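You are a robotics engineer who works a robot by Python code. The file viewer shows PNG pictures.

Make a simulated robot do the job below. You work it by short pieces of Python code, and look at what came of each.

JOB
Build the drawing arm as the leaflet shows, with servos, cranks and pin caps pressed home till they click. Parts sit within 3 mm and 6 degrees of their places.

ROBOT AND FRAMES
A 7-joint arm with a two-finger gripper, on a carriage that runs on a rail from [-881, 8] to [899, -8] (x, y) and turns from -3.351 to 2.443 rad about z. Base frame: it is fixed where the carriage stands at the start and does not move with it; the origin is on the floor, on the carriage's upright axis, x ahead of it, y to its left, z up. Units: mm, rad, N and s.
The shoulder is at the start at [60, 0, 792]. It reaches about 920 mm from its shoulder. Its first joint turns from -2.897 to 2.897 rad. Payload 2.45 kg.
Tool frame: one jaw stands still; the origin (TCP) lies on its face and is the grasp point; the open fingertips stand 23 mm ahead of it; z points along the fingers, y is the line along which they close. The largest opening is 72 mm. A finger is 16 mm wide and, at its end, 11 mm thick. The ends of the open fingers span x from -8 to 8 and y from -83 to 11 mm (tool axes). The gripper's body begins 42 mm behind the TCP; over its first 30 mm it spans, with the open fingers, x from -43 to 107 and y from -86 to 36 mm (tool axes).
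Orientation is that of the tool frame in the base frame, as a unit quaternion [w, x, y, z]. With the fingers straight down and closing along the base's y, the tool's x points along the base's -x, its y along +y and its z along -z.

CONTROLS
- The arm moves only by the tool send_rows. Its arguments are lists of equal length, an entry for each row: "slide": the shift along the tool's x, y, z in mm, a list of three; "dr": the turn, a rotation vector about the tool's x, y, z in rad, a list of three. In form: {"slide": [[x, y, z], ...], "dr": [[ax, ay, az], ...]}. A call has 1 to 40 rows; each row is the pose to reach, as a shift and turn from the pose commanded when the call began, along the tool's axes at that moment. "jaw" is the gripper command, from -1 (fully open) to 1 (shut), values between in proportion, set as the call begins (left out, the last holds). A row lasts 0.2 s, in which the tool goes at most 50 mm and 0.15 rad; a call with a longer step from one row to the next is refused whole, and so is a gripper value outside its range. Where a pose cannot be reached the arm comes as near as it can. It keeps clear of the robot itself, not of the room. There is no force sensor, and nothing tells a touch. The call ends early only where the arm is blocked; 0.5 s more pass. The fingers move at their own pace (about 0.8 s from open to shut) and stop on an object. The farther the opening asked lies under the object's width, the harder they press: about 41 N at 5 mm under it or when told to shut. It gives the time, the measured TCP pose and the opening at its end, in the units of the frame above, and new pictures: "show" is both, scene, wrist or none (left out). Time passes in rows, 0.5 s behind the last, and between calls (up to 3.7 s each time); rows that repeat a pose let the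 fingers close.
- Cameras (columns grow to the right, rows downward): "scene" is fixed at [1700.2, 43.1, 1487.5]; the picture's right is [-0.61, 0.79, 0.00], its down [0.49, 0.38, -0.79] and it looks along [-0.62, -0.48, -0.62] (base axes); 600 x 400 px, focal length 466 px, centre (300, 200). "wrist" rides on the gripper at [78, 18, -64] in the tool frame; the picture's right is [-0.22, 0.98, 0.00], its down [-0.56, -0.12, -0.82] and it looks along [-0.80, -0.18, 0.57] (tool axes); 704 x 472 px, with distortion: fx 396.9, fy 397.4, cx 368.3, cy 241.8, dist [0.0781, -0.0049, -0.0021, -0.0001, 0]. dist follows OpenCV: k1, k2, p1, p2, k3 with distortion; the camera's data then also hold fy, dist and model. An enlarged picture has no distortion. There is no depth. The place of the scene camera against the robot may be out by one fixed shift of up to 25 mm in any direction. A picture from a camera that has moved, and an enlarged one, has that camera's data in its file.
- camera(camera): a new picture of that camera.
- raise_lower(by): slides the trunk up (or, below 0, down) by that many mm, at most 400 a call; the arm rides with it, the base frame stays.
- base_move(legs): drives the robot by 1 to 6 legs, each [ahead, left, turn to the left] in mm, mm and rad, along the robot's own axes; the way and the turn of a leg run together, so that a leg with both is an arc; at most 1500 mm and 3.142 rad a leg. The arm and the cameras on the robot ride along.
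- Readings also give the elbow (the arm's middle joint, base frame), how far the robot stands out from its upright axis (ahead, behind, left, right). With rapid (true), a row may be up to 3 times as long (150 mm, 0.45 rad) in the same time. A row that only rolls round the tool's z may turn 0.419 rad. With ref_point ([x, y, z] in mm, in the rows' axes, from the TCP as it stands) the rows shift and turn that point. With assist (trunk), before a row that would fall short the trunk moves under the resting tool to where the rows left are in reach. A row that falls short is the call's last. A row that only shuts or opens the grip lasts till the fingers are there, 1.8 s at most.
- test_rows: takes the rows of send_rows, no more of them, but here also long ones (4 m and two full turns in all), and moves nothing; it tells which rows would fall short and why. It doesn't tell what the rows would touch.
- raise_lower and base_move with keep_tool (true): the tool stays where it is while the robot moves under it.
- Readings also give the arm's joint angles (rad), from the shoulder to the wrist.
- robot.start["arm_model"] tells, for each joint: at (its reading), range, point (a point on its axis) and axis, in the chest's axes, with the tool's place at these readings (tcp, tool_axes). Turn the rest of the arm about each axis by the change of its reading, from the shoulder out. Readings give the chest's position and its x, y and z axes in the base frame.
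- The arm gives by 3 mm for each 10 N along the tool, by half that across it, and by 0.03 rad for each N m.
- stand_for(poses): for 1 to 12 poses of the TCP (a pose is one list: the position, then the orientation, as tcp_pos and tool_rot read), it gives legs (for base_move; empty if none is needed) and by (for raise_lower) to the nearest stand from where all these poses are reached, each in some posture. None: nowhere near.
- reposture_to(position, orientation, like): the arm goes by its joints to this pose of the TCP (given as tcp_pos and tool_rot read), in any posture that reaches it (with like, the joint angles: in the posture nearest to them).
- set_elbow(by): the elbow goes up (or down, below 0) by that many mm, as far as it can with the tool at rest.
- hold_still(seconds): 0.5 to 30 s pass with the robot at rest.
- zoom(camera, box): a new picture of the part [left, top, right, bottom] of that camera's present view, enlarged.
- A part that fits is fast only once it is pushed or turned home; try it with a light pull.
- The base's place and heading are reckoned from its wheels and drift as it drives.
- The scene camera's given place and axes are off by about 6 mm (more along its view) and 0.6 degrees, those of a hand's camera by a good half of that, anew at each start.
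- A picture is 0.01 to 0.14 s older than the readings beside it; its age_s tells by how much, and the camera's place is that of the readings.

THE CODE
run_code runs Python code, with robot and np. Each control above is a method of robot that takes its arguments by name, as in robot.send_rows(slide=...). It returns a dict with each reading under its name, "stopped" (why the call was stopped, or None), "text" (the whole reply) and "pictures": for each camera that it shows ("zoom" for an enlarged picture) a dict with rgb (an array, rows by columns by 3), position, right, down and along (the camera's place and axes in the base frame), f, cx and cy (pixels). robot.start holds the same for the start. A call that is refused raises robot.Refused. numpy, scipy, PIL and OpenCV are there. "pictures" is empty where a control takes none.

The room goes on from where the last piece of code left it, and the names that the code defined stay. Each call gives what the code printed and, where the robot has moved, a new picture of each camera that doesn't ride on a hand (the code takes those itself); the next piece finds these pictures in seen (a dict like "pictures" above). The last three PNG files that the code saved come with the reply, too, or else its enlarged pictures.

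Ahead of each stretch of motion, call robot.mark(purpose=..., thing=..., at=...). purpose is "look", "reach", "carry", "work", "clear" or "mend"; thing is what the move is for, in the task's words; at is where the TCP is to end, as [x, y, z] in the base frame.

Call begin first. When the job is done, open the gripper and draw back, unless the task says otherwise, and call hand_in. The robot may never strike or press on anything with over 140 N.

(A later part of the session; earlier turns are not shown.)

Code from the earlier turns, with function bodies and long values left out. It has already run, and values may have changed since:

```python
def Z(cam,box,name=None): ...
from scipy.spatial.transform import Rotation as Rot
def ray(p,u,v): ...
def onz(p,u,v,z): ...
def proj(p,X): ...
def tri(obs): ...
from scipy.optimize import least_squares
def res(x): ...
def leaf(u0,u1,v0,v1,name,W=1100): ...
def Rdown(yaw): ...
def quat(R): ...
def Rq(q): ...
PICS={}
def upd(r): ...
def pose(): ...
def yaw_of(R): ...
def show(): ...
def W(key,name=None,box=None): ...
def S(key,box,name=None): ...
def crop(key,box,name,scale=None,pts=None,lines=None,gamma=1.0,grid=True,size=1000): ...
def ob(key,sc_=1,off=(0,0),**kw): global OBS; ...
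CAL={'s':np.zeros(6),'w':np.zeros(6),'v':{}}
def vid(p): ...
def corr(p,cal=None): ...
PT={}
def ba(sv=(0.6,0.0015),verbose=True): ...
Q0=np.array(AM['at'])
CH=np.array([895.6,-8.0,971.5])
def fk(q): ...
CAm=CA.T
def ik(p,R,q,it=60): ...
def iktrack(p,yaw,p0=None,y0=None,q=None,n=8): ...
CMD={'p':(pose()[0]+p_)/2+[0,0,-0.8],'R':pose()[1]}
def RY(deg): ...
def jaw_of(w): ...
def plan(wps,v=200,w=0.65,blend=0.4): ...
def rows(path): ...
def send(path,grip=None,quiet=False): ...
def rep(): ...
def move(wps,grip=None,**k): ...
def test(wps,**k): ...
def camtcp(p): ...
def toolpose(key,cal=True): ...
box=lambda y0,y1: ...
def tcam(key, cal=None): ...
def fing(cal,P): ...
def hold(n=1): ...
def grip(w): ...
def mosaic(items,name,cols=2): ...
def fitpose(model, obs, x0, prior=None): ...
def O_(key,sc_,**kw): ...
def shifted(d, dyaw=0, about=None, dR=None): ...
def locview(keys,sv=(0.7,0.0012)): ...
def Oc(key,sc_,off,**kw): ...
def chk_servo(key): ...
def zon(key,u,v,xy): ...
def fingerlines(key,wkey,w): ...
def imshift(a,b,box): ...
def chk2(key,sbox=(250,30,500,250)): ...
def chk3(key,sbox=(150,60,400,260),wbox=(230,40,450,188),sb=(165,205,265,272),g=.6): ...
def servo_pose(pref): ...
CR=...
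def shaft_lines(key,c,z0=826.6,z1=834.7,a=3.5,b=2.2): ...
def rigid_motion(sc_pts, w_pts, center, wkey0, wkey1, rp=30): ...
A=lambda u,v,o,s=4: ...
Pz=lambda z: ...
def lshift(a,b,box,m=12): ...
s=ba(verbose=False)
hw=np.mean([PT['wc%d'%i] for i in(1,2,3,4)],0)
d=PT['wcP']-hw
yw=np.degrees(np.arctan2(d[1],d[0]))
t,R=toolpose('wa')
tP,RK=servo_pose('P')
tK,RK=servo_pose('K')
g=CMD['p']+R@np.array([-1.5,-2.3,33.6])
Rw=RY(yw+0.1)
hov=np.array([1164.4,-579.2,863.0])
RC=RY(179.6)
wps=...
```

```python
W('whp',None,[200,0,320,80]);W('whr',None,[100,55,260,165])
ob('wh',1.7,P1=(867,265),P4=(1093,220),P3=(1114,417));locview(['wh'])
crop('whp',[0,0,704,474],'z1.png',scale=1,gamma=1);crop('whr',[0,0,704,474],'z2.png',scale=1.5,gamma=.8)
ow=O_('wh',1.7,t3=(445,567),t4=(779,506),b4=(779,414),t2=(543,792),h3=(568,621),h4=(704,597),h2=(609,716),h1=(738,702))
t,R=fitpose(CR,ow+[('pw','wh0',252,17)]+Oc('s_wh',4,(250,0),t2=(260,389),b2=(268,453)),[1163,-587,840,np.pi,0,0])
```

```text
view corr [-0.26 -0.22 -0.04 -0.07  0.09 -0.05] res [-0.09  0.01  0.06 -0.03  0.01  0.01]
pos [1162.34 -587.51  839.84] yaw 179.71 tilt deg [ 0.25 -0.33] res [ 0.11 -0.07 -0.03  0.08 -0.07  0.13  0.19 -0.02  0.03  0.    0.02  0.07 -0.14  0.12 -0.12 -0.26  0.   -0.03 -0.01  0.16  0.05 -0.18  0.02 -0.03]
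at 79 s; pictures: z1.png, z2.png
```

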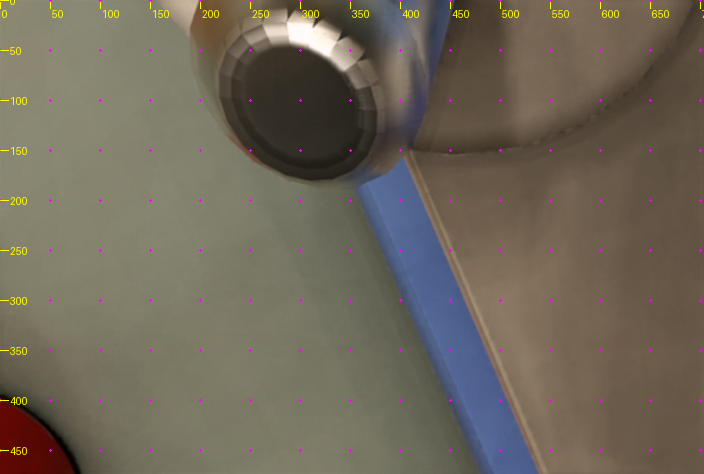

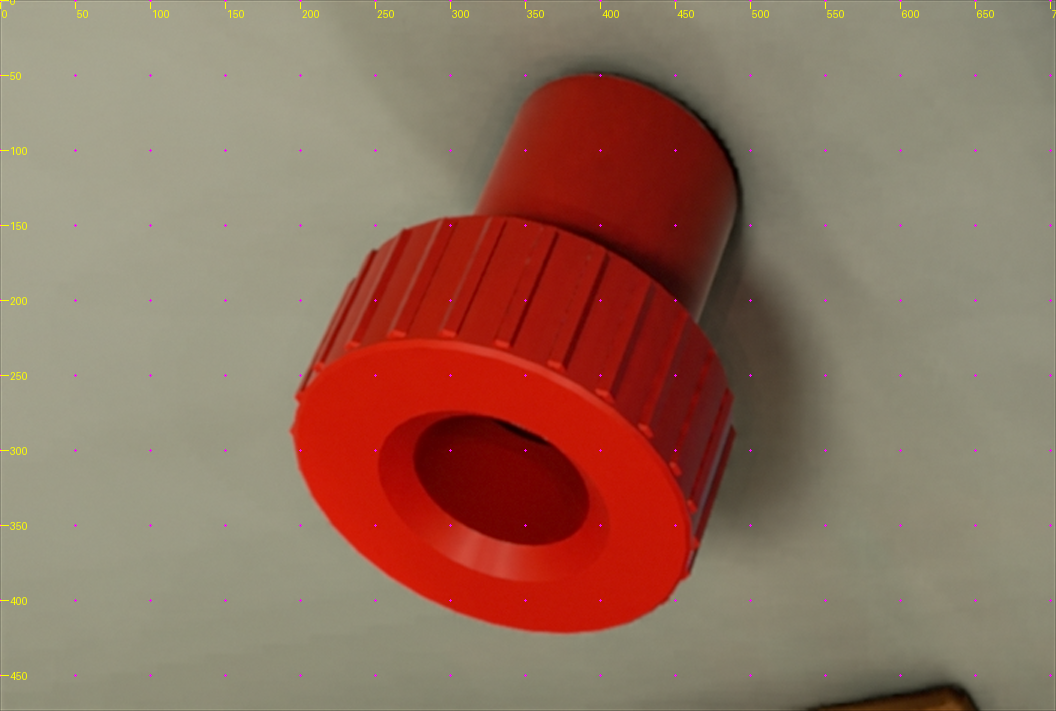

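```python
P,Rr=shifted([1.3,0.45,0],-0.1,t)
robot.mark(purpose='work',thing='white crank',at=[P[0],P[1],850])
move([(P+[0,0,-3],Rr,12),(P+[0,0,-22.7],Rr,16)],blend=0.2)
chk3('wi',(250,0,520,220),sb=(165,195,265,262),g=.8);print('purple',lshift('s_wh','s_wi',(385,170,440,212)))
```

```text
t 80.9 cmd [1165.71 -578.75  840.3 ] yaw 179.5 | read-cmd [-0.91 -1.05 10.6 ] fk-cmd [-0.76 -0.62 10.7 ] rot mrad [-6. -2. -1.] w 16.8 q [0.375, 0.794, 0.199, 1.559, -0.447, 0.939, -1.237]
cam-cmd [-1.85  0.43 11.7 ] z 852.0021974502564
purple (array([-0.08,  0.6 ]), 0.974)
at 81 s; pictures: scene, z1.png, z2.png
```

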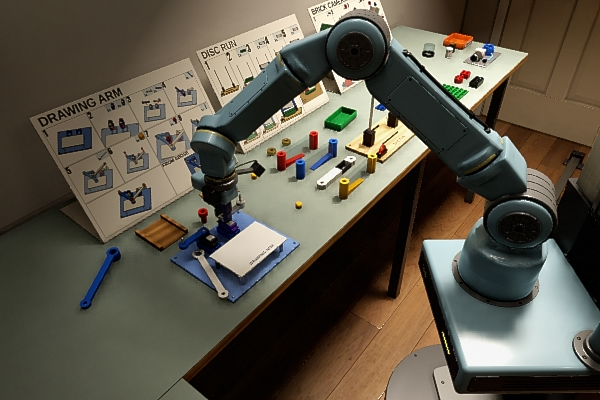

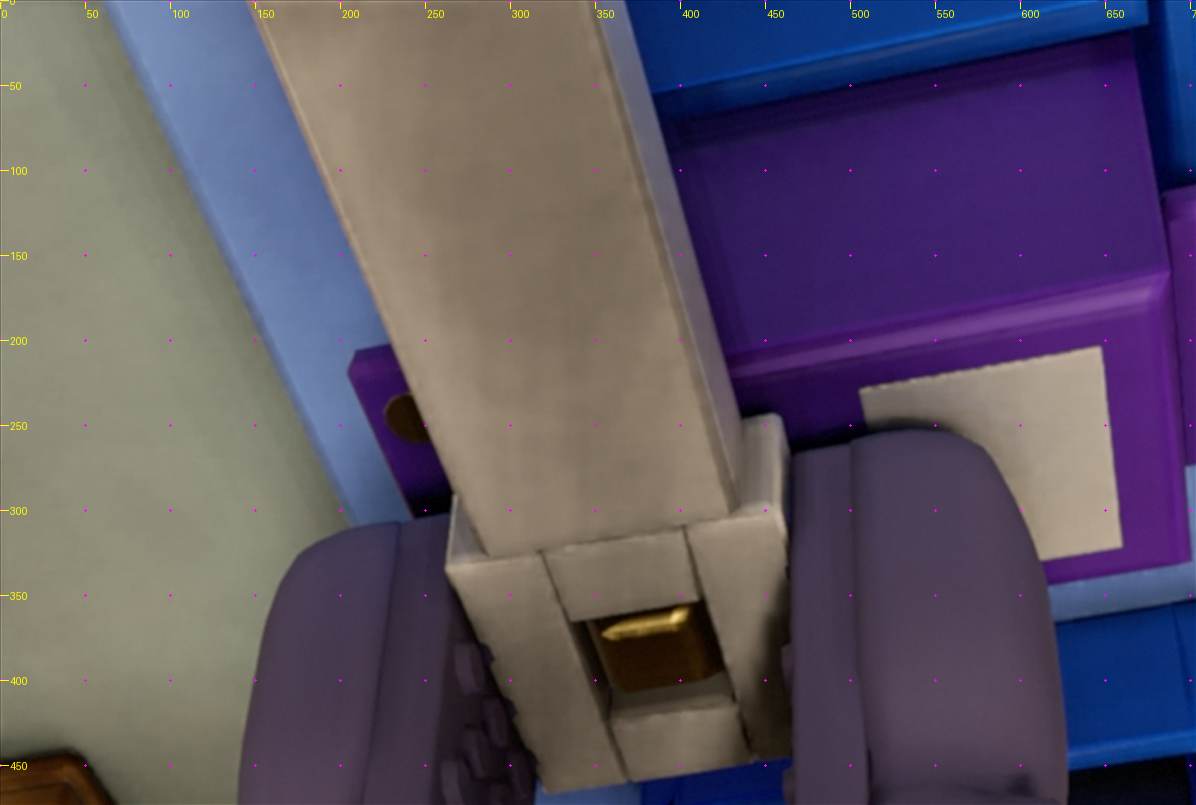

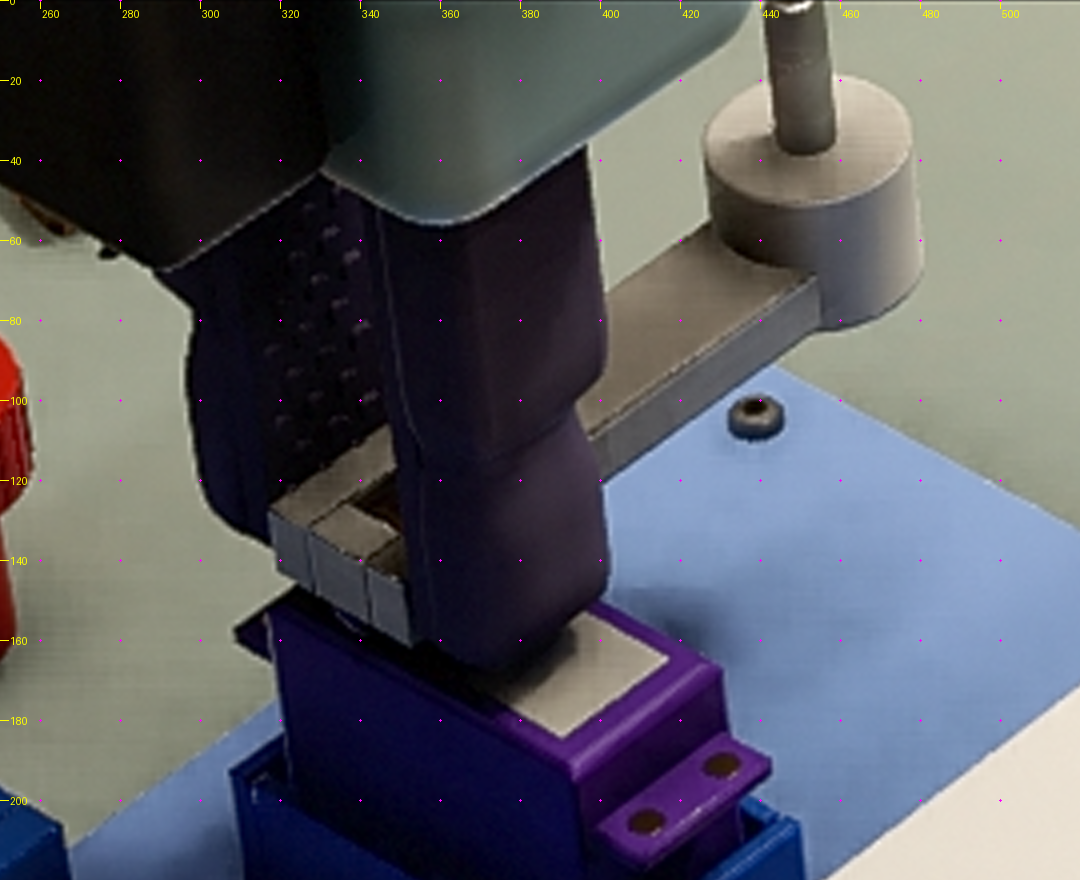

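```python
Pz=lambda z:np.array([P[0],P[1],z])
move([(Pz(847.5),None,20),(Pz(850.5),None,6)],blend=0.2)
chk3('wj',(250,0,520,220),sb=(165,195,265,262),g=.8);print('purple',lshift('s_wh','s_wj',(385,170,440,212)),'crank',lshift('s_wi','s_wj',(420,14,490,90)))
```

```text
t 82.3 cmd [1165.71 -578.75  850.5 ] yaw 179.5 | read-cmd [-0.61 -0.85  0.7 ] fk-cmd [-0.94 -0.16  1.95] rot mrad [-2.  0. -5.] w 16.8 q [0.375, 0.791, 0.199, 1.56, -0.447, 0.942, -1.237]
cam-cmd [-1.54  0.57  1.68] z 852.1800020703263
purple (array([-0.57,  1.03]), 0.975) crank (array([-0.28,  0.03]), 0.99)
at 82 s; pictures: scene, z1.png, z2.png
```

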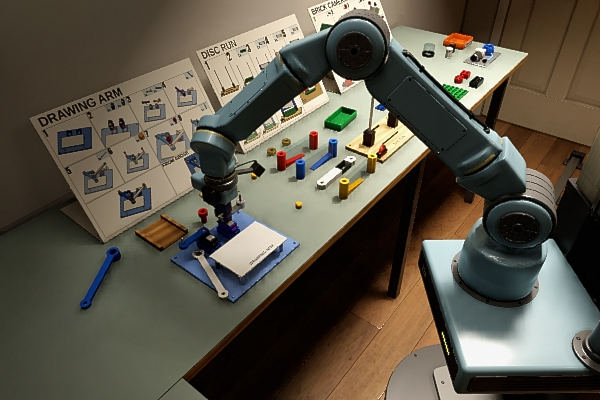

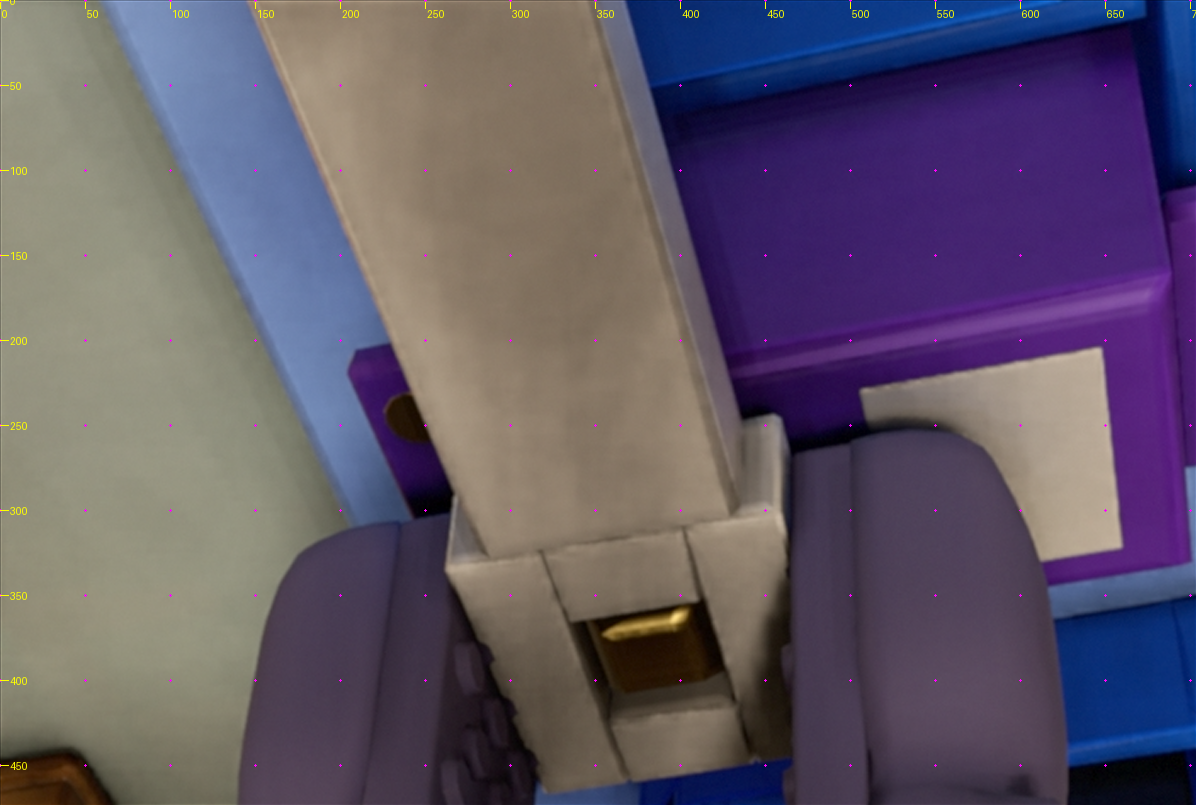

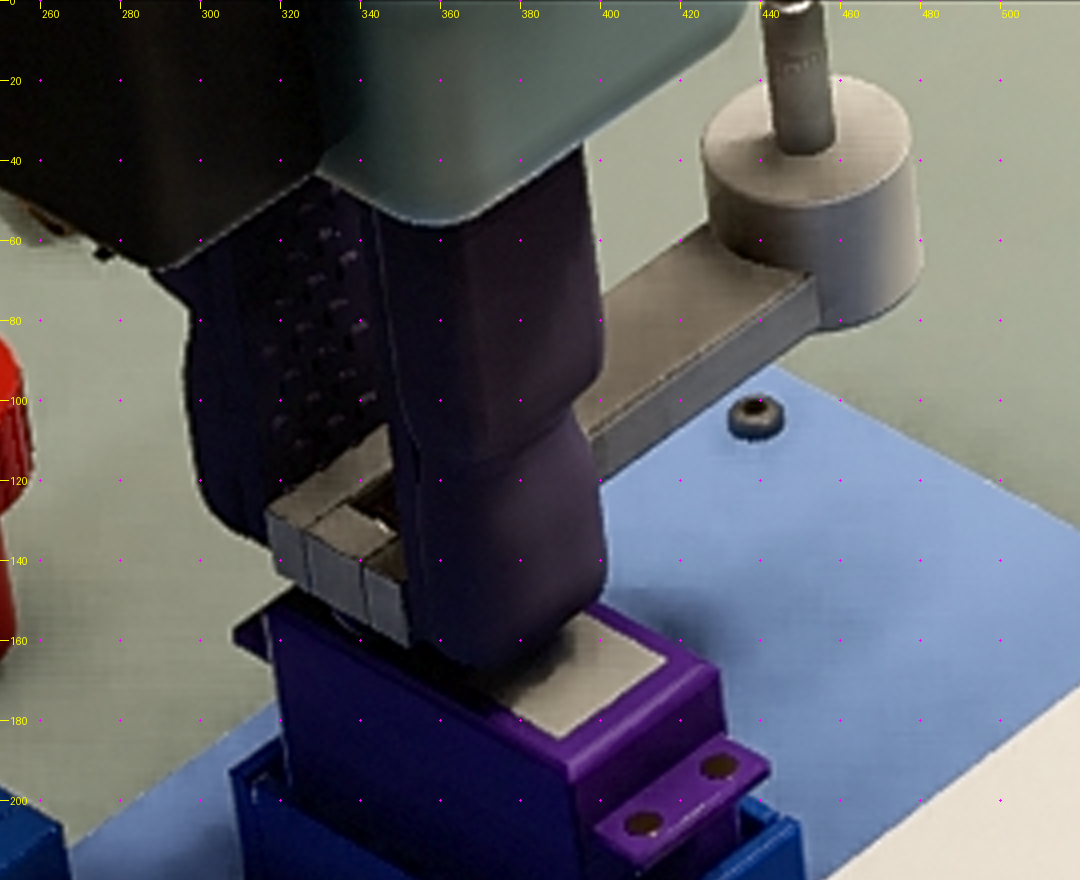

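```python
robot.mark(purpose='mend',thing='purple servo',at=[P[0],P[1],873])
move([(Pz(873),None,40)],blend=0.2)
chk3('wk',(250,0,520,220),sb=(165,195,265,262),g=.8)
```

```text
t 83.5 cmd [1165.71 -578.75  873.  ] yaw 179.5 | read-cmd [-0.91 -0.55  1.4 ] fk-cmd [-1.13 -0.17  0.87] rot mrad [ 2. -4. -3.] w 16.8 q [0.382, 0.761, 0.208, 1.545, -0.452, 1.0, -1.267]
cam-cmd [-0.96 -0.26 -0.23] z 872.7677725469922
at 84 s; pictures: scene, z1.png, z2.png
```

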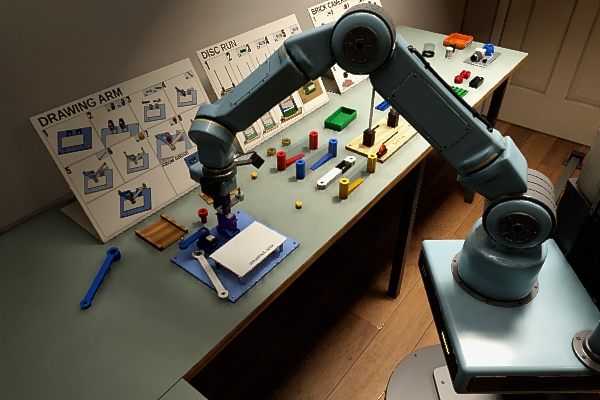

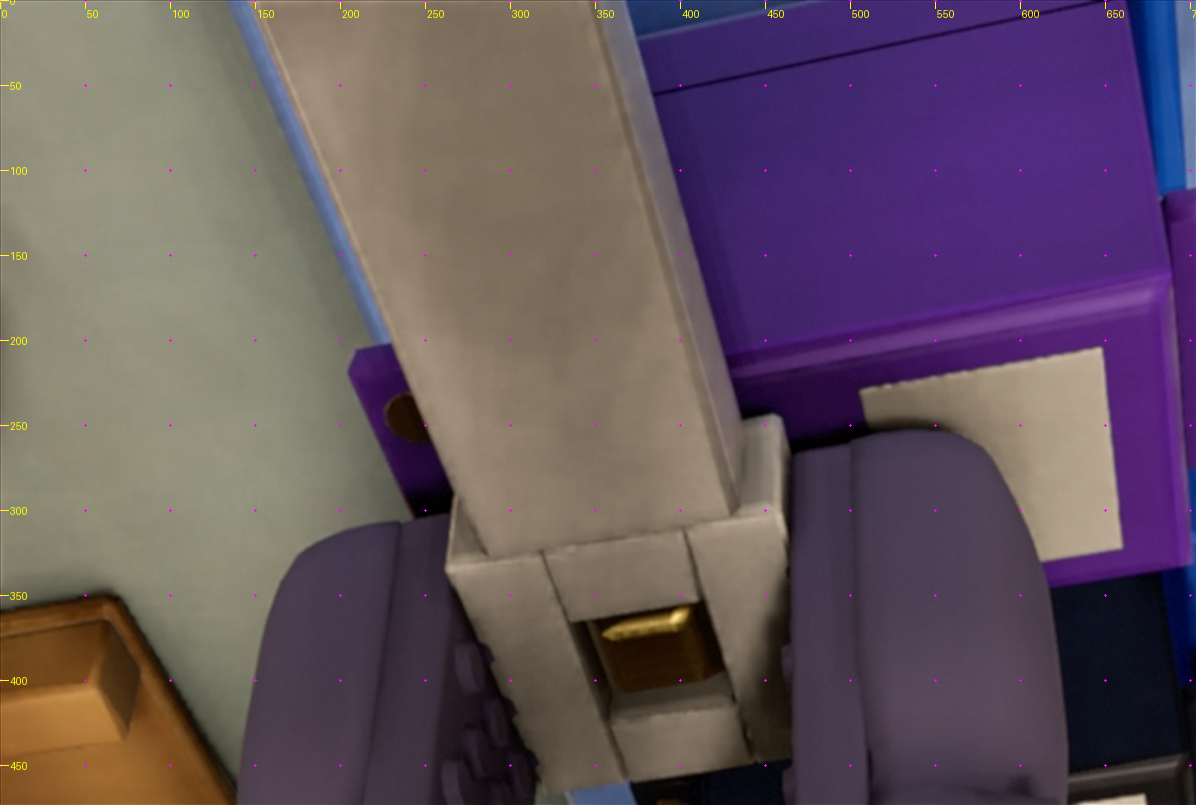

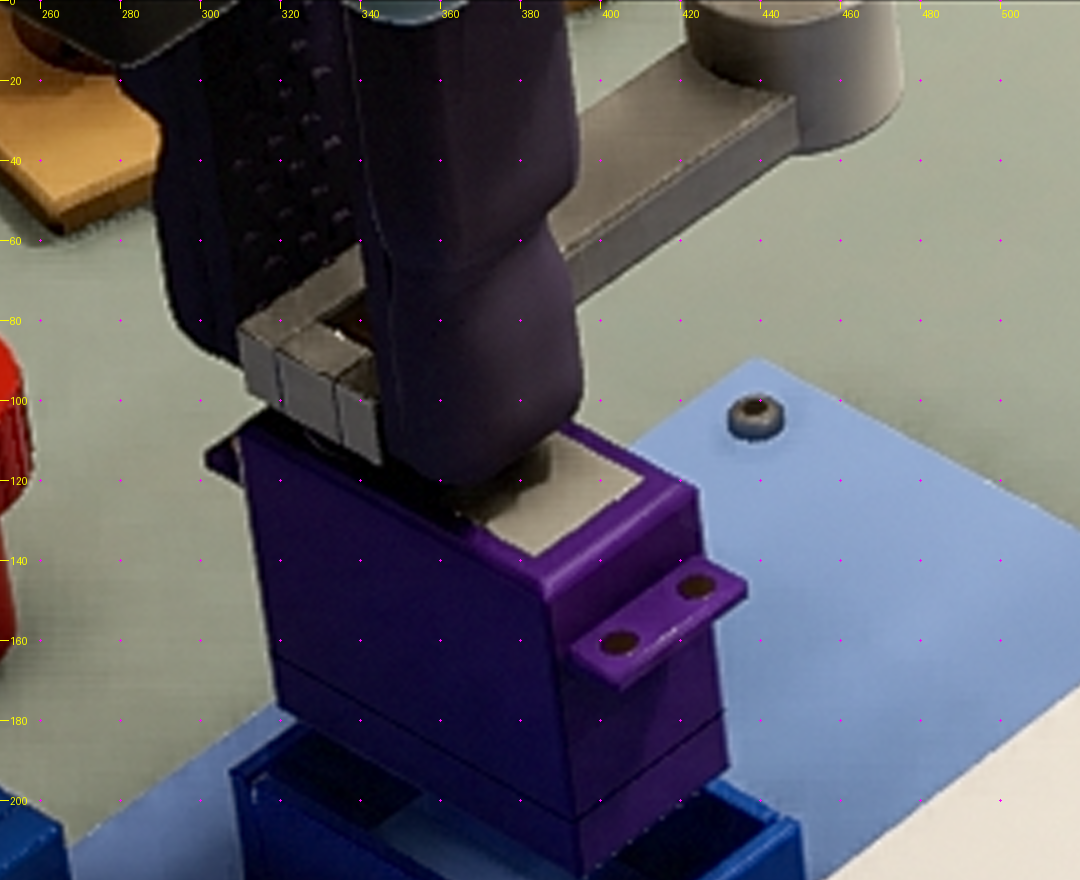

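```python
robot.mark(purpose='work',thing='purple servo',at=[P[0],P[1]+2,846])
P=P+[-0.3,0,0]
move([(Pz(865),None,40),(Pz(848.8),None,20)],blend=0.2)
grip(27)
move([(Pz(848.5)+[0,2,0],None,12),(Pz(835.5)+[0,2,0],None,16)],blend=0.2)
chk3('wl',(250,0,520,220),sb=(165,195,265,262),g=.8);print('purple',lshift('s_wh','s_wl',(392,175,440,212)),'crank',lshift('s_wi','s_wl',(420,14,490,90)))
```

```text
t 85.3 cmd [1165.41 -578.75  848.8 ] yaw 179.5 | read-cmd [-0.11  0.75  2.5 ] fk-cmd [-1.71 -0.3   3.24] rot mrad [-2. -2. -3.] w 16.8 q [0.379, 0.791, 0.201, 1.562, -0.445, 0.939, -1.241]
t 85.9 cmd [1165.41 -578.75  848.8 ] yaw 179.5 | read-cmd [-1.01 -0.65  1.  ] fk-cmd [-2.77 -0.2   0.92] rot mrad [-2. -2. -3.] w 26.6 q [0.379, 0.794, 0.199, 1.564, -0.445, 0.935, -1.237]
t 87.3 cmd [1165.41 -576.75  835.5 ] yaw 179.5 | read-cmd [-0.41  0.45 10.7 ] fk-cmd [-0.63 -0.65 10.68] rot mrad [-4. -4. -3.] w 26.6 q [0.375, 0.798, 0.199, 1.569, -0.443, 0.923, -1.23]
cam-cmd [-2.12  0.9  11.89] z 847.3921032039349
purple (array([-0.03, -0.  ]), 0.984) crank (array([ 0.72, -0.74]), 0.922)
at 87 s; pictures: scene, z1.png, z2.png
```

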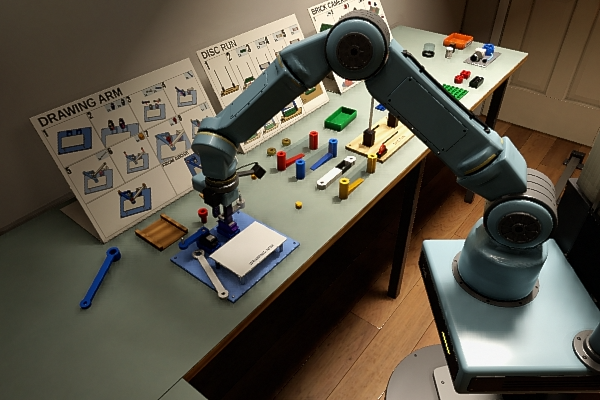

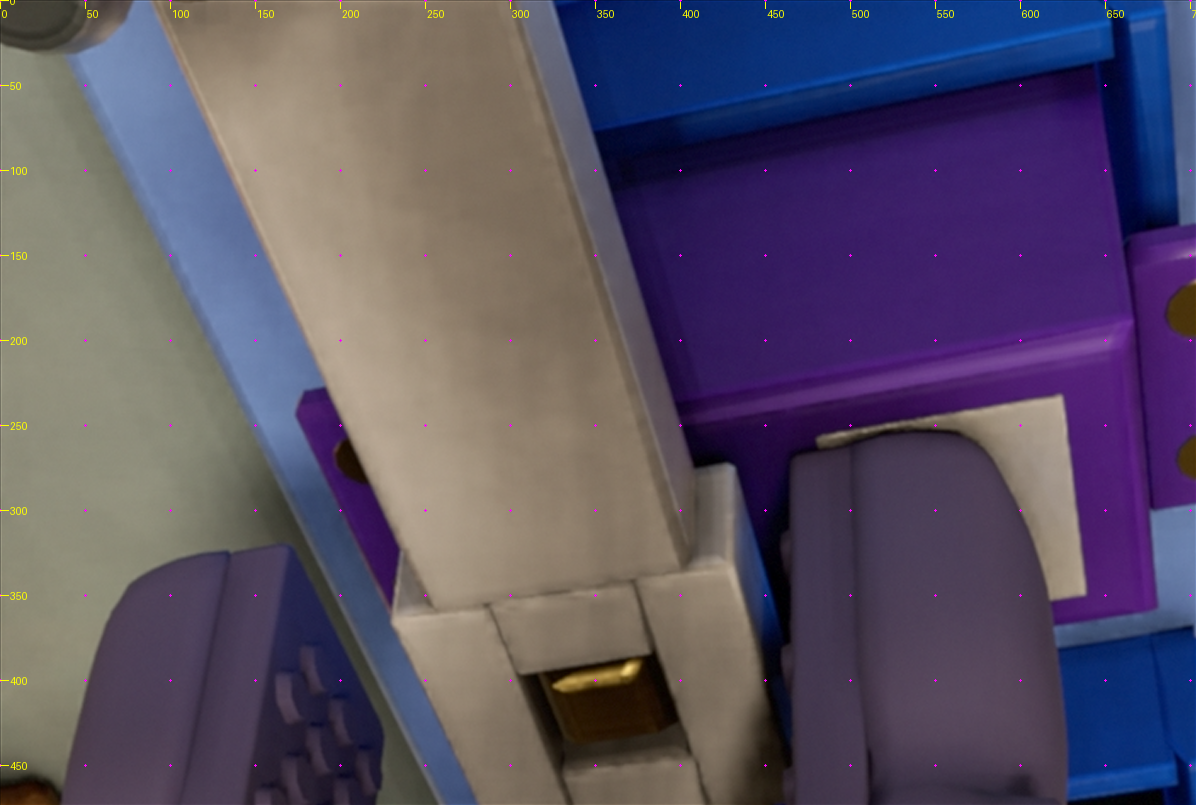

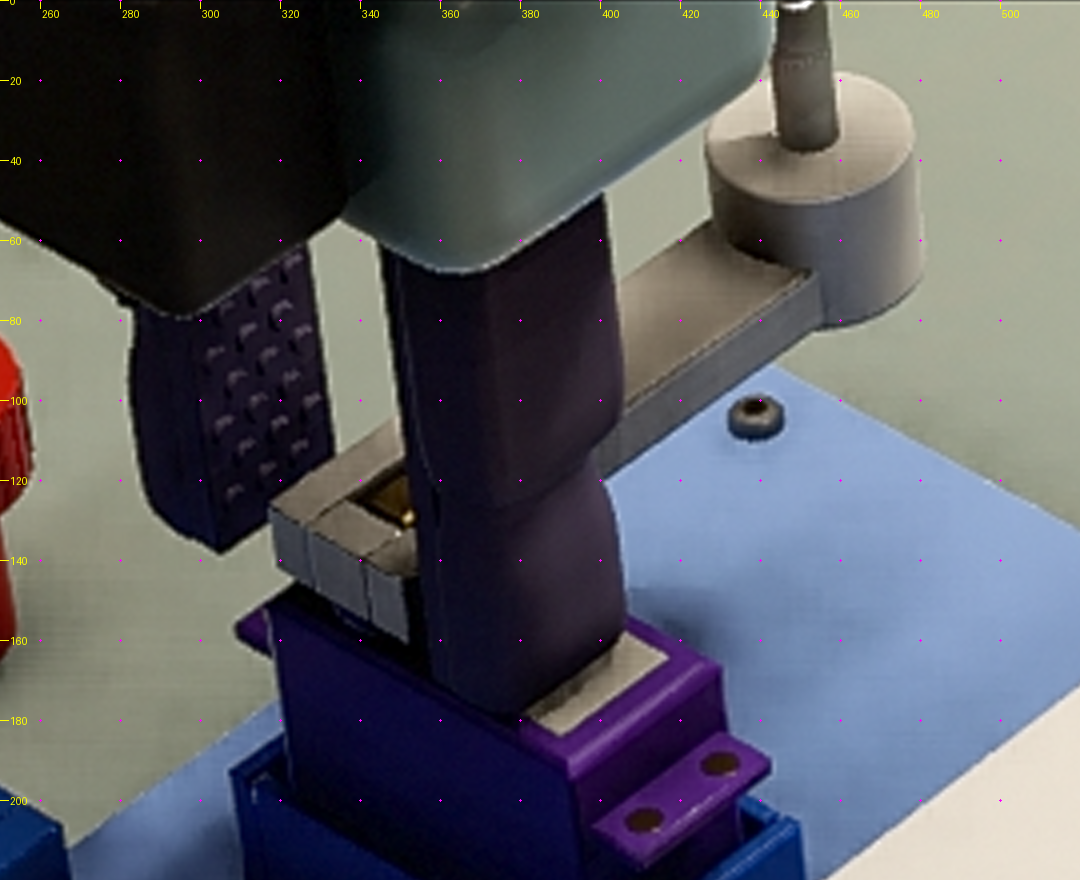

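```python
SH=CH+CAm@np.array([60,0,0.])
def wristd(q4):
    q=Q0.copy();q[3]=q4;p,R,_=fk(q);return np.linalg.norm(p-R[:,2]*181.6-SH)
print([(a,round(wristd(a),1)) for a in (0.035,0.1,0.2,0.3,0.4,0.5,0.6,0.7)])
B_,S_=PT['blB'].copy(),PT['blS'].copy();ul=(S_-B_);ul[2]=0;ul/=np.linalg.norm(ul);nl=np.array([ul[1],-ul[0],0]) # nl outward
yl=np.degrees(np.arctan2(ul[1],ul[0]));print(B_,S_,yl,np.linalg.norm(S_-B_))
def lean(R,deg,d): # tip swings toward horizontal direction d
    ax=np.cross([0,0,-1.],d);return Rot.from_rotvec(ax/np.linalg.norm(ax)*np.radians(deg)).as_matrix()@R
def rake_pose(back,zc,th,side=1,off=np.zeros(3),s=80):
    R=lean(RY(yl+90*side),th,nl)
    corner=np.array([B_[0],B_[1],0])+ul*(s if side==1 else 32)+nl*back+[0,0,zc]+off
    return corner-R@np.array([8*side,0,24.]),R
for side in (1,-1):
  for th in (24,26,28,30,32):
    p,R=rake_pose(15,784.5,th,side);print(side,th,p,'wrist',np.linalg.norm(p-R[:,2]*181.6-SH).round(1),'cam low',(p+R@[107,18,-42])[2].round(1))
p,R=rake_pose(15,784.5,30,1);test([(CMD['p']+[0,0,60],None),(p+[0,0,60],R),(p,R)])
c=corr('s_c1');print('tray',onz(corr('s_pl1'),141,163,783),'leaflet corner',onz(corr('s_bl'),295,13,781))
z=S('s_tray',[125,195,225,262]);print([onz(corr('s_tray'),*uv,782).round() for uv in[(215,339),(380,226),(62,235)]])
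```

```text
[(0.035, np.float64(731.2)), (0.1, np.float64(732.9)), (0.2, np.float64(734.0)), (0.3, np.float64(733.3)), (0.4, np.float64(730.8)), (0.5, np.float64(726.5)), (0.6, np.float64(720.4)), (0.7, np.float64(712.6))]
[1365.51 -723.16  799.1 ] [1477.25 -656.86  788.06] 30.679441260925547 130.40409540362216
1 24 [1440.71 -693.13  809.68] wrist 742.4 cam low 804.5
1 26 [1440.26 -692.38  809.58] wrist 735.9 cam low 800.4
1 28 [1439.82 -691.63  809.45] wrist 729.4 cam low 796.3
1 30 [1439.37 -690.88  809.28] wrist 723.1 cam low 792.2
1 32 [1438.93 -690.14  809.09] wrist 716.9 cam low 788.0
-1 24 [1399.43 -717.63  809.68] wrist 736.8 cam low 891.6
-1 26 [1398.98 -716.87  809.58] wrist 730.2 cam low 894.2
-1 28 [1398.54 -716.12  809.45] wrist 723.7 cam low 896.8
-1 30 [1398.09 -715.37  809.28] wrist 717.3 cam low 899.2
-1 32 [1397.65 -714.63  809.09] wrist 711.1 cam low 901.4
every row is in reach
tray [1214.64 -656.78  783.  ] leaflet corner [1354.79 -778.06  781.  ]
[array([1294., -658.,  782.]), array([1215., -656.,  782.]), array([1293., -749.,  782.])]
at 87 s; pictures: scene, 237_zoom.png
```

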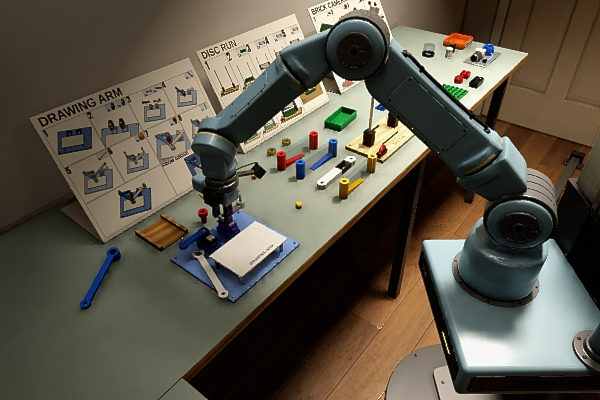

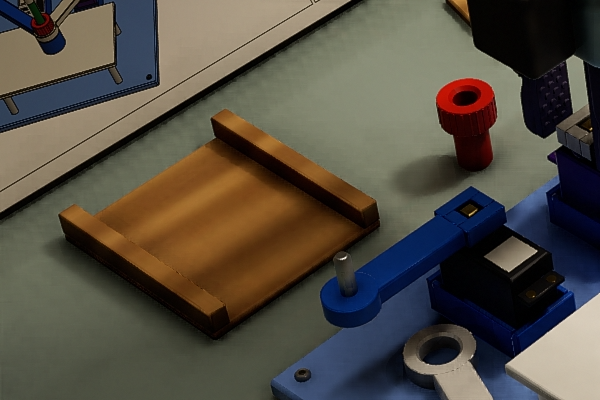

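```python
pA,RA=rake_pose(15,784.5,30,1)
p0=CMD['p'].copy();p0[2]=0
robot.mark(purpose='clear',thing='purple servo',at=list(p0+[0,0,880]))
move([(p0+[0,0,850],None,45),(p0+[0,0.5,878],None,110)],blend=0.2)
wps=[(np.array([1200,-588,905.]),RY(168)),(np.array([1320,-640,905.]),lean(RY(138),14,nl)),(pA+[-8,4,55],RA),(pA+[0,0,28],RA,90)]
test(wps)
robot.mark(purpose='reach',thing='blue link',at=list(pA))
move(wps,grip=48)
S('s_c2',[165,195,265,262]);crop('s_c2',[60,0,520,340],'z2.png',scale=2.5,gamma=.7)
print('black',lshift('s_wh','s_c2',(250,240,325,300)),'purple',lshift('s_wh','s_c2',(392,175,440,212)),'crank',lshift('s_wl','s_c2',(420,14,490,90)))
W('ra0','w.png');print(toolpose('ra0')[0]-CMD['p'])
S('s_ra',[40,215,190,315],'z1.png')
```

```text
t 88.6 cmd [1165.41 -576.25  878.  ] yaw 179.5 | read-cmd [-2.01  0.65 -0.5 ] fk-cmd [-1.52 -0.03  1.14] rot mrad [ 2. -4. -3.] w 26.6 q [0.382, 0.747, 0.208, 1.555, -0.45, 1.002, -1.267]
every row is in reach
t 91.7 cmd [1439.37 -690.88  837.28] yaw 120.7 | read-cmd [-2.07 -0.92  0.82] fk-cmd [-3.18 -0.89  1.38] rot mrad [ 4.  1. -4.] w 47.9 q [-0.042, 1.288, -0.094, 0.562, -0.232, 0.909, -0.068]
black (array([-0.09, -0.06]), 0.99) purple (array([-0.16, -0.18]), 0.975) crank (array([ 12., -12.]), 0.068)
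[-4.07 -0.8   0.53]
at 92 s; pictures: scene, z2.png, w.png, z1.png
```

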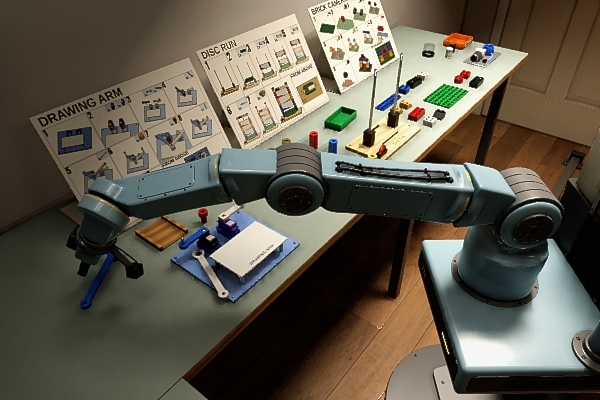

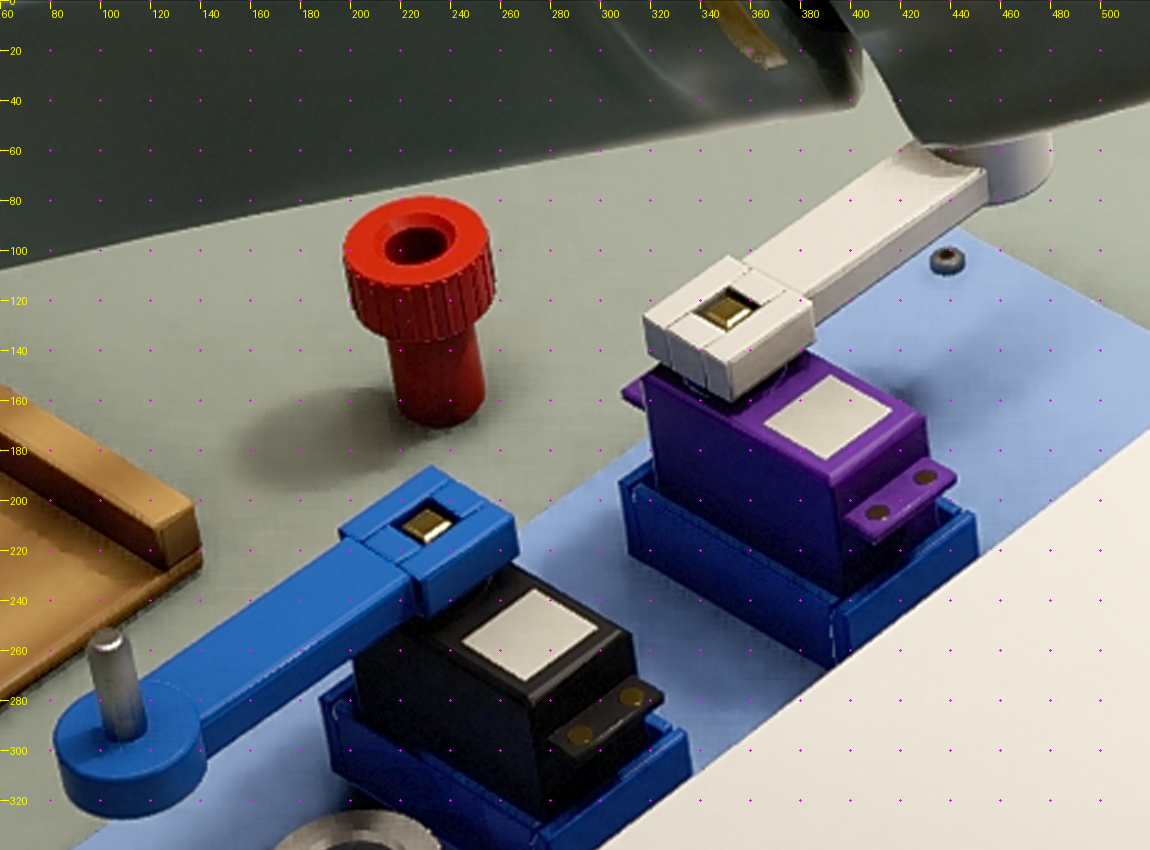

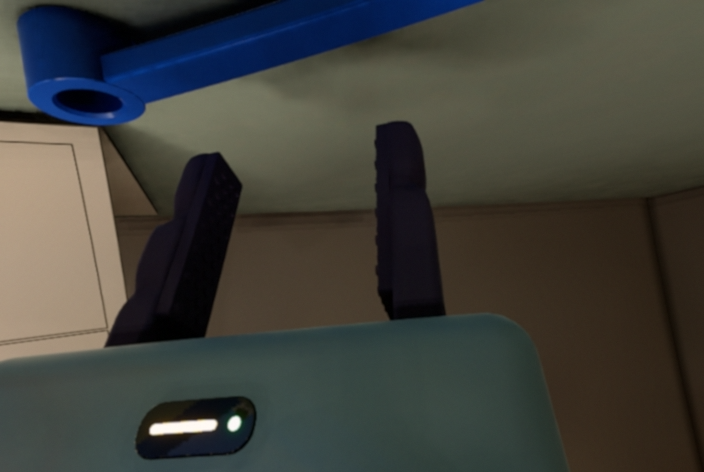

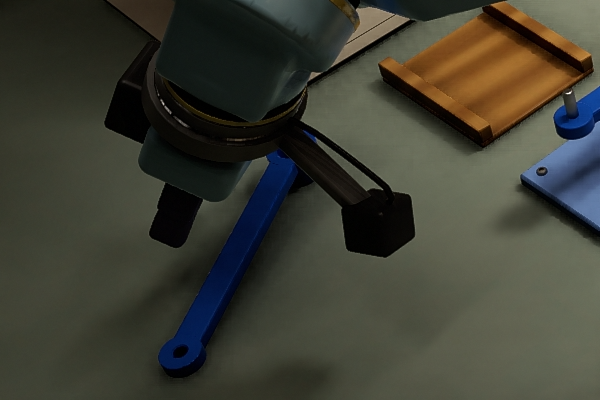

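```python
W('rab',None,[0,0,220,148])
def circle(c,r,n=np.array([0,0,1.]),k=48):
    a=np.cross(n,[1,0,0]) if abs(n[0])<.9 else np.cross(n,[0,1,0]);a/=np.linalg.norm(a);b=np.cross(n,a);th=np.linspace(0,2*np.pi,k+1)
    return np.array(c)+r*(np.outer(np.cos(th),a)+np.outer(np.sin(th),b))
ax=(S_-B_)/np.linalg.norm(S_-B_);nz=np.cross(nl,ax);nz*=np.sign(nz[2])
def link_lines(key,B,S,L=18,th=7):
    ax=(S-B)/np.linalg.norm(S-B);side=np.cross([0,0,1.],ax);side/=np.linalg.norm(side);nz=np.cross(ax,side)
    Ls=[circle(B,12.5,nz),circle(B,7,nz),circle(B-nz*L,12.5,nz),circle(S,10,nz),circle(S,2.8,nz),circle(S-nz*th,10,nz)]
    for sg in(1,-1):
        for d in (0,th): Ls.append(np.linspace(B+ax*11,S-ax*8,12)+side*6.5*sg-nz*d)
    return [proj(corr(key),l) for l in Ls]
crop('rab',[0,0,704,474],'z1.png',scale=1.6,gamma=.6,lines=link_lines('rab',B_,S_))
t,R=toolpose('ra0')
for y in (0,11,-48,-59): c=t+R@[8,y,24];print(y,'along',((c-B_)@ul).round(1),'behind',((c-B_)@nl).round(1),'z',c[2].round(1))
```

```text
0 along 76.2 behind 13.5 z 813.0
11 along 87.2 behind 13.5 z 813.1
-48 along 28.2 behind 13.4 z 812.7
-59 along 17.2 behind 13.3 z 812.6
at 92 s; pictures: z1.png
```

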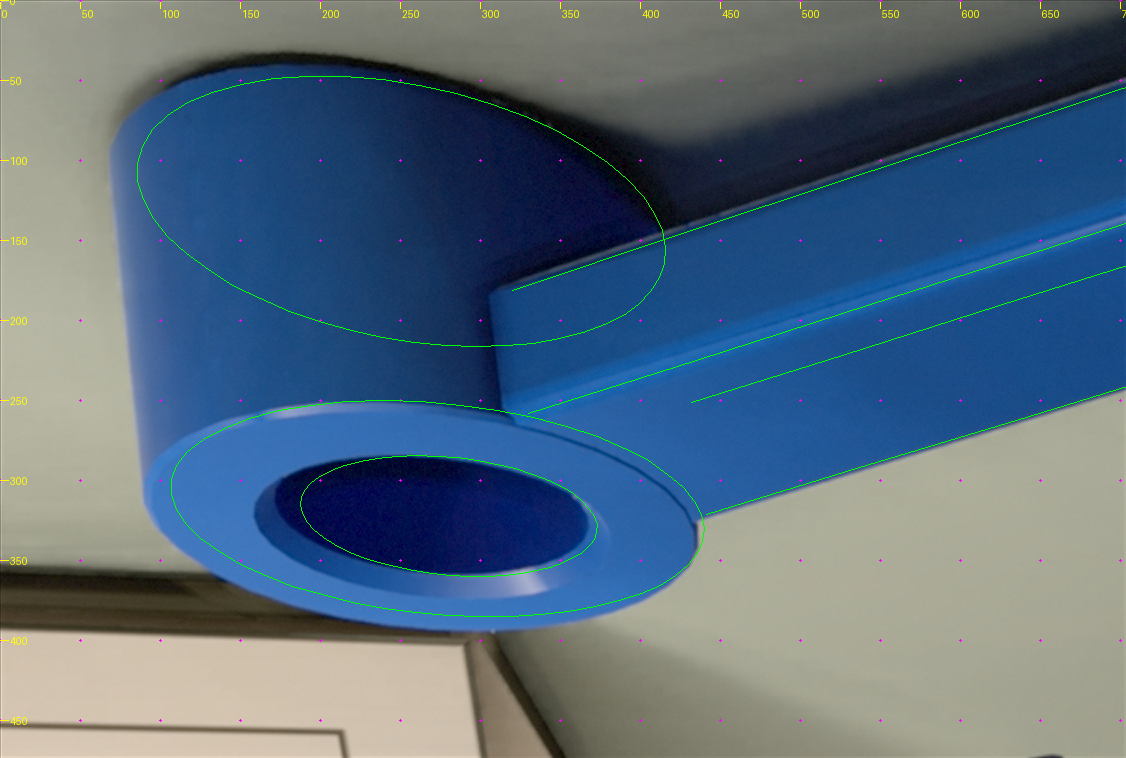

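```python
off0=ul*4+nl*3+[0,0,-0.3]
D=np.array([-37.,122.5,0])
wps=[rake_pose(15,784.5+8,30,1,off0)+(70,),rake_pose(15,784.5,30,1,off0)+(40,)]
for a in (0.25,0.5,0.75,1.0): wps.append(rake_pose(15,784.5,30-18*a,1,off0+D*a)+(75,))
test(wps)
robot.mark(purpose='carry',thing='blue link',at=list(wps[-1][0]))
move(wps,blend=0.3)
W('rb0','w.png');print(toolpose('rb0')[0]-CMD['p'])
S('s_rb',[80,245,230,345],'z1.png')
```

```text
every row is in reach
t 94.7 cmd [1411.38 -575.72  809.34] yaw 120.7 | read-cmd [ 0.12 -0.38  1.66] fk-cmd [-1.4  -0.8   2.31] rot mrad [-2.  1. -5.] w 47.9 q [-0.12, 1.077, -0.075, 1.061, -0.22, 0.93, -0.035]
[-1.38 -0.49  1.59]
at 95 s; pictures: scene, w.png, z1.png
```

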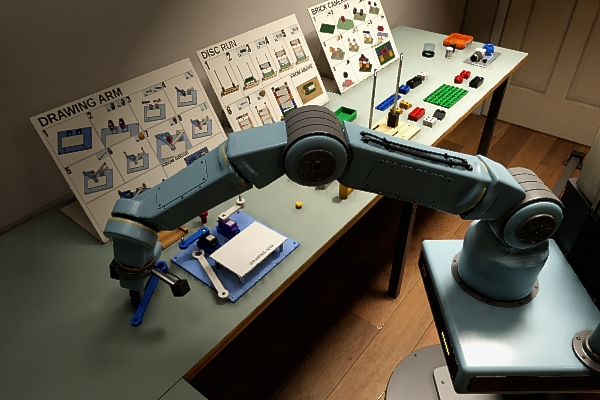

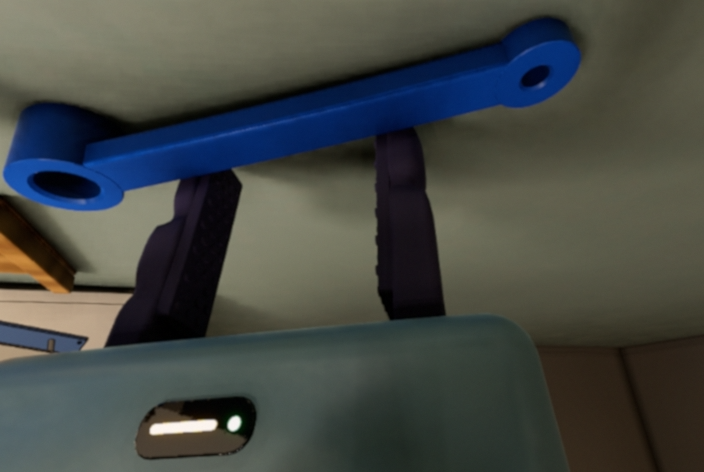

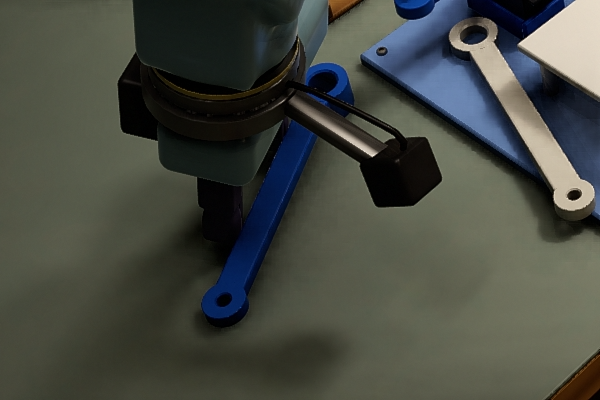

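```python
from scipy.ndimage import map_coordinates,gaussian_filter
def edgefit(model,x0,sig,iters=(10,6,4,3),verbose=True,gam=0.6):
    # model(x)-> list of (key, Nx3 points)
    x0=np.array(x0,float);x=x0.copy();IM={}
    for w in iters:
        D=[]
        for j,(k,X) in enumerate(model(x)):
            if k not in IM: IM[k]=gaussian_filter((PICS[k]['rgb']/255.)**gam,(0.8,0.8,0))
            c=corr(k);q=proj(c,X);tn=np.gradient(q,axis=0);tn/=np.linalg.norm(tn,axis=1)[:,None];n=np.stack([-tn[:,1],tn[:,0]],1)
            mm=((X-c['position'])@c['along']).mean()/c['f'];wp=max(2.0,w*0.1/mm)
            ss=np.arange(-wp,wp+.01,0.25);G=0
            for ch in range(3):
                v=0
                for dt in(-1.5,0,1.5):
                    pts=q[:,None,:]+ss[None,:,None]*n[:,None,:]+dt*tn[:,None,:]-0.5
                    v=v+map_coordinates(IM[k][...,ch],[pts[...,1],pts[...,0]],order=1,mode='nearest')
                G=G+np.gradient(v,axis=1)**2
            i=G.argmax(1);H,Wd=IM[k].shape[:2]
            ok=(i>0)&(i<len(ss)-1)&(np.sqrt(G.max(1))>0.006)&(q[:,0]>3)&(q[:,1]>3)&(q[:,0]<Wd-3)&(q[:,1]<H-3)
            D.append((c,q+ss[i][:,None]*n,n,ok,mm))
        def f(x):
            r=[(((proj(c,X)-e)*n).sum(1)*mm)[ok]/0.12 for (k,X),(c,e,n,ok,mm) in zip(model(x),D)]
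            return np.concatenate(r+[(x-x0)/sig])
        s=least_squares(f,x,loss='cauchy',x_scale=np.array(sig,float));x=s.x
    if verbose: print('fit',x,'med res mm %.2f'%(np.median(np.abs(s.fun[:-len(x)]))*.12),'n',len(s.fun)-len(x))
    return x
def arc(c,r,n,key,facing=0,k=40,lim=0.15):
    P=circle(c,r,n,k)[:-1]
    if facing:
        v=corr(key)['position']-c;v-=n*(v@n);a=v/np.linalg.norm(v)*facing;b=np.cross(n,a);th=np.linspace(-1.35,1.35,k//2)
        P=np.array(c)+r*(np.outer(np.cos(th),a)+np.outer(np.sin(th),b))
    return P
def overlay(key,curves,name,box=None,**kw):
    p=PICS[key];box=box or [0,0,p['rgb'].shape[1],p['rgb'].shape[0]]
    return crop(key,box,name,lines=[proj(corr(key),X) for k,X in curves if k==key],**kw)
W('rbB',None,[0,95,190,222]);W('rbS',None,[460,5,620,113]);S('s_rbk',[100,255,200,332])
crop('rbB',[0,0,704,474],'z1.png',scale=1.3,gamma=.6);crop('rbS',[0,0,704,474],'z2.png',scale=1.3,gamma=.6);crop('s_rbk',[100,0,450,400],'z3.png',scale=2.3,gamma=.6)
```

```text
at 95 s; pictures: z1.png, z2.png, z3.png
```

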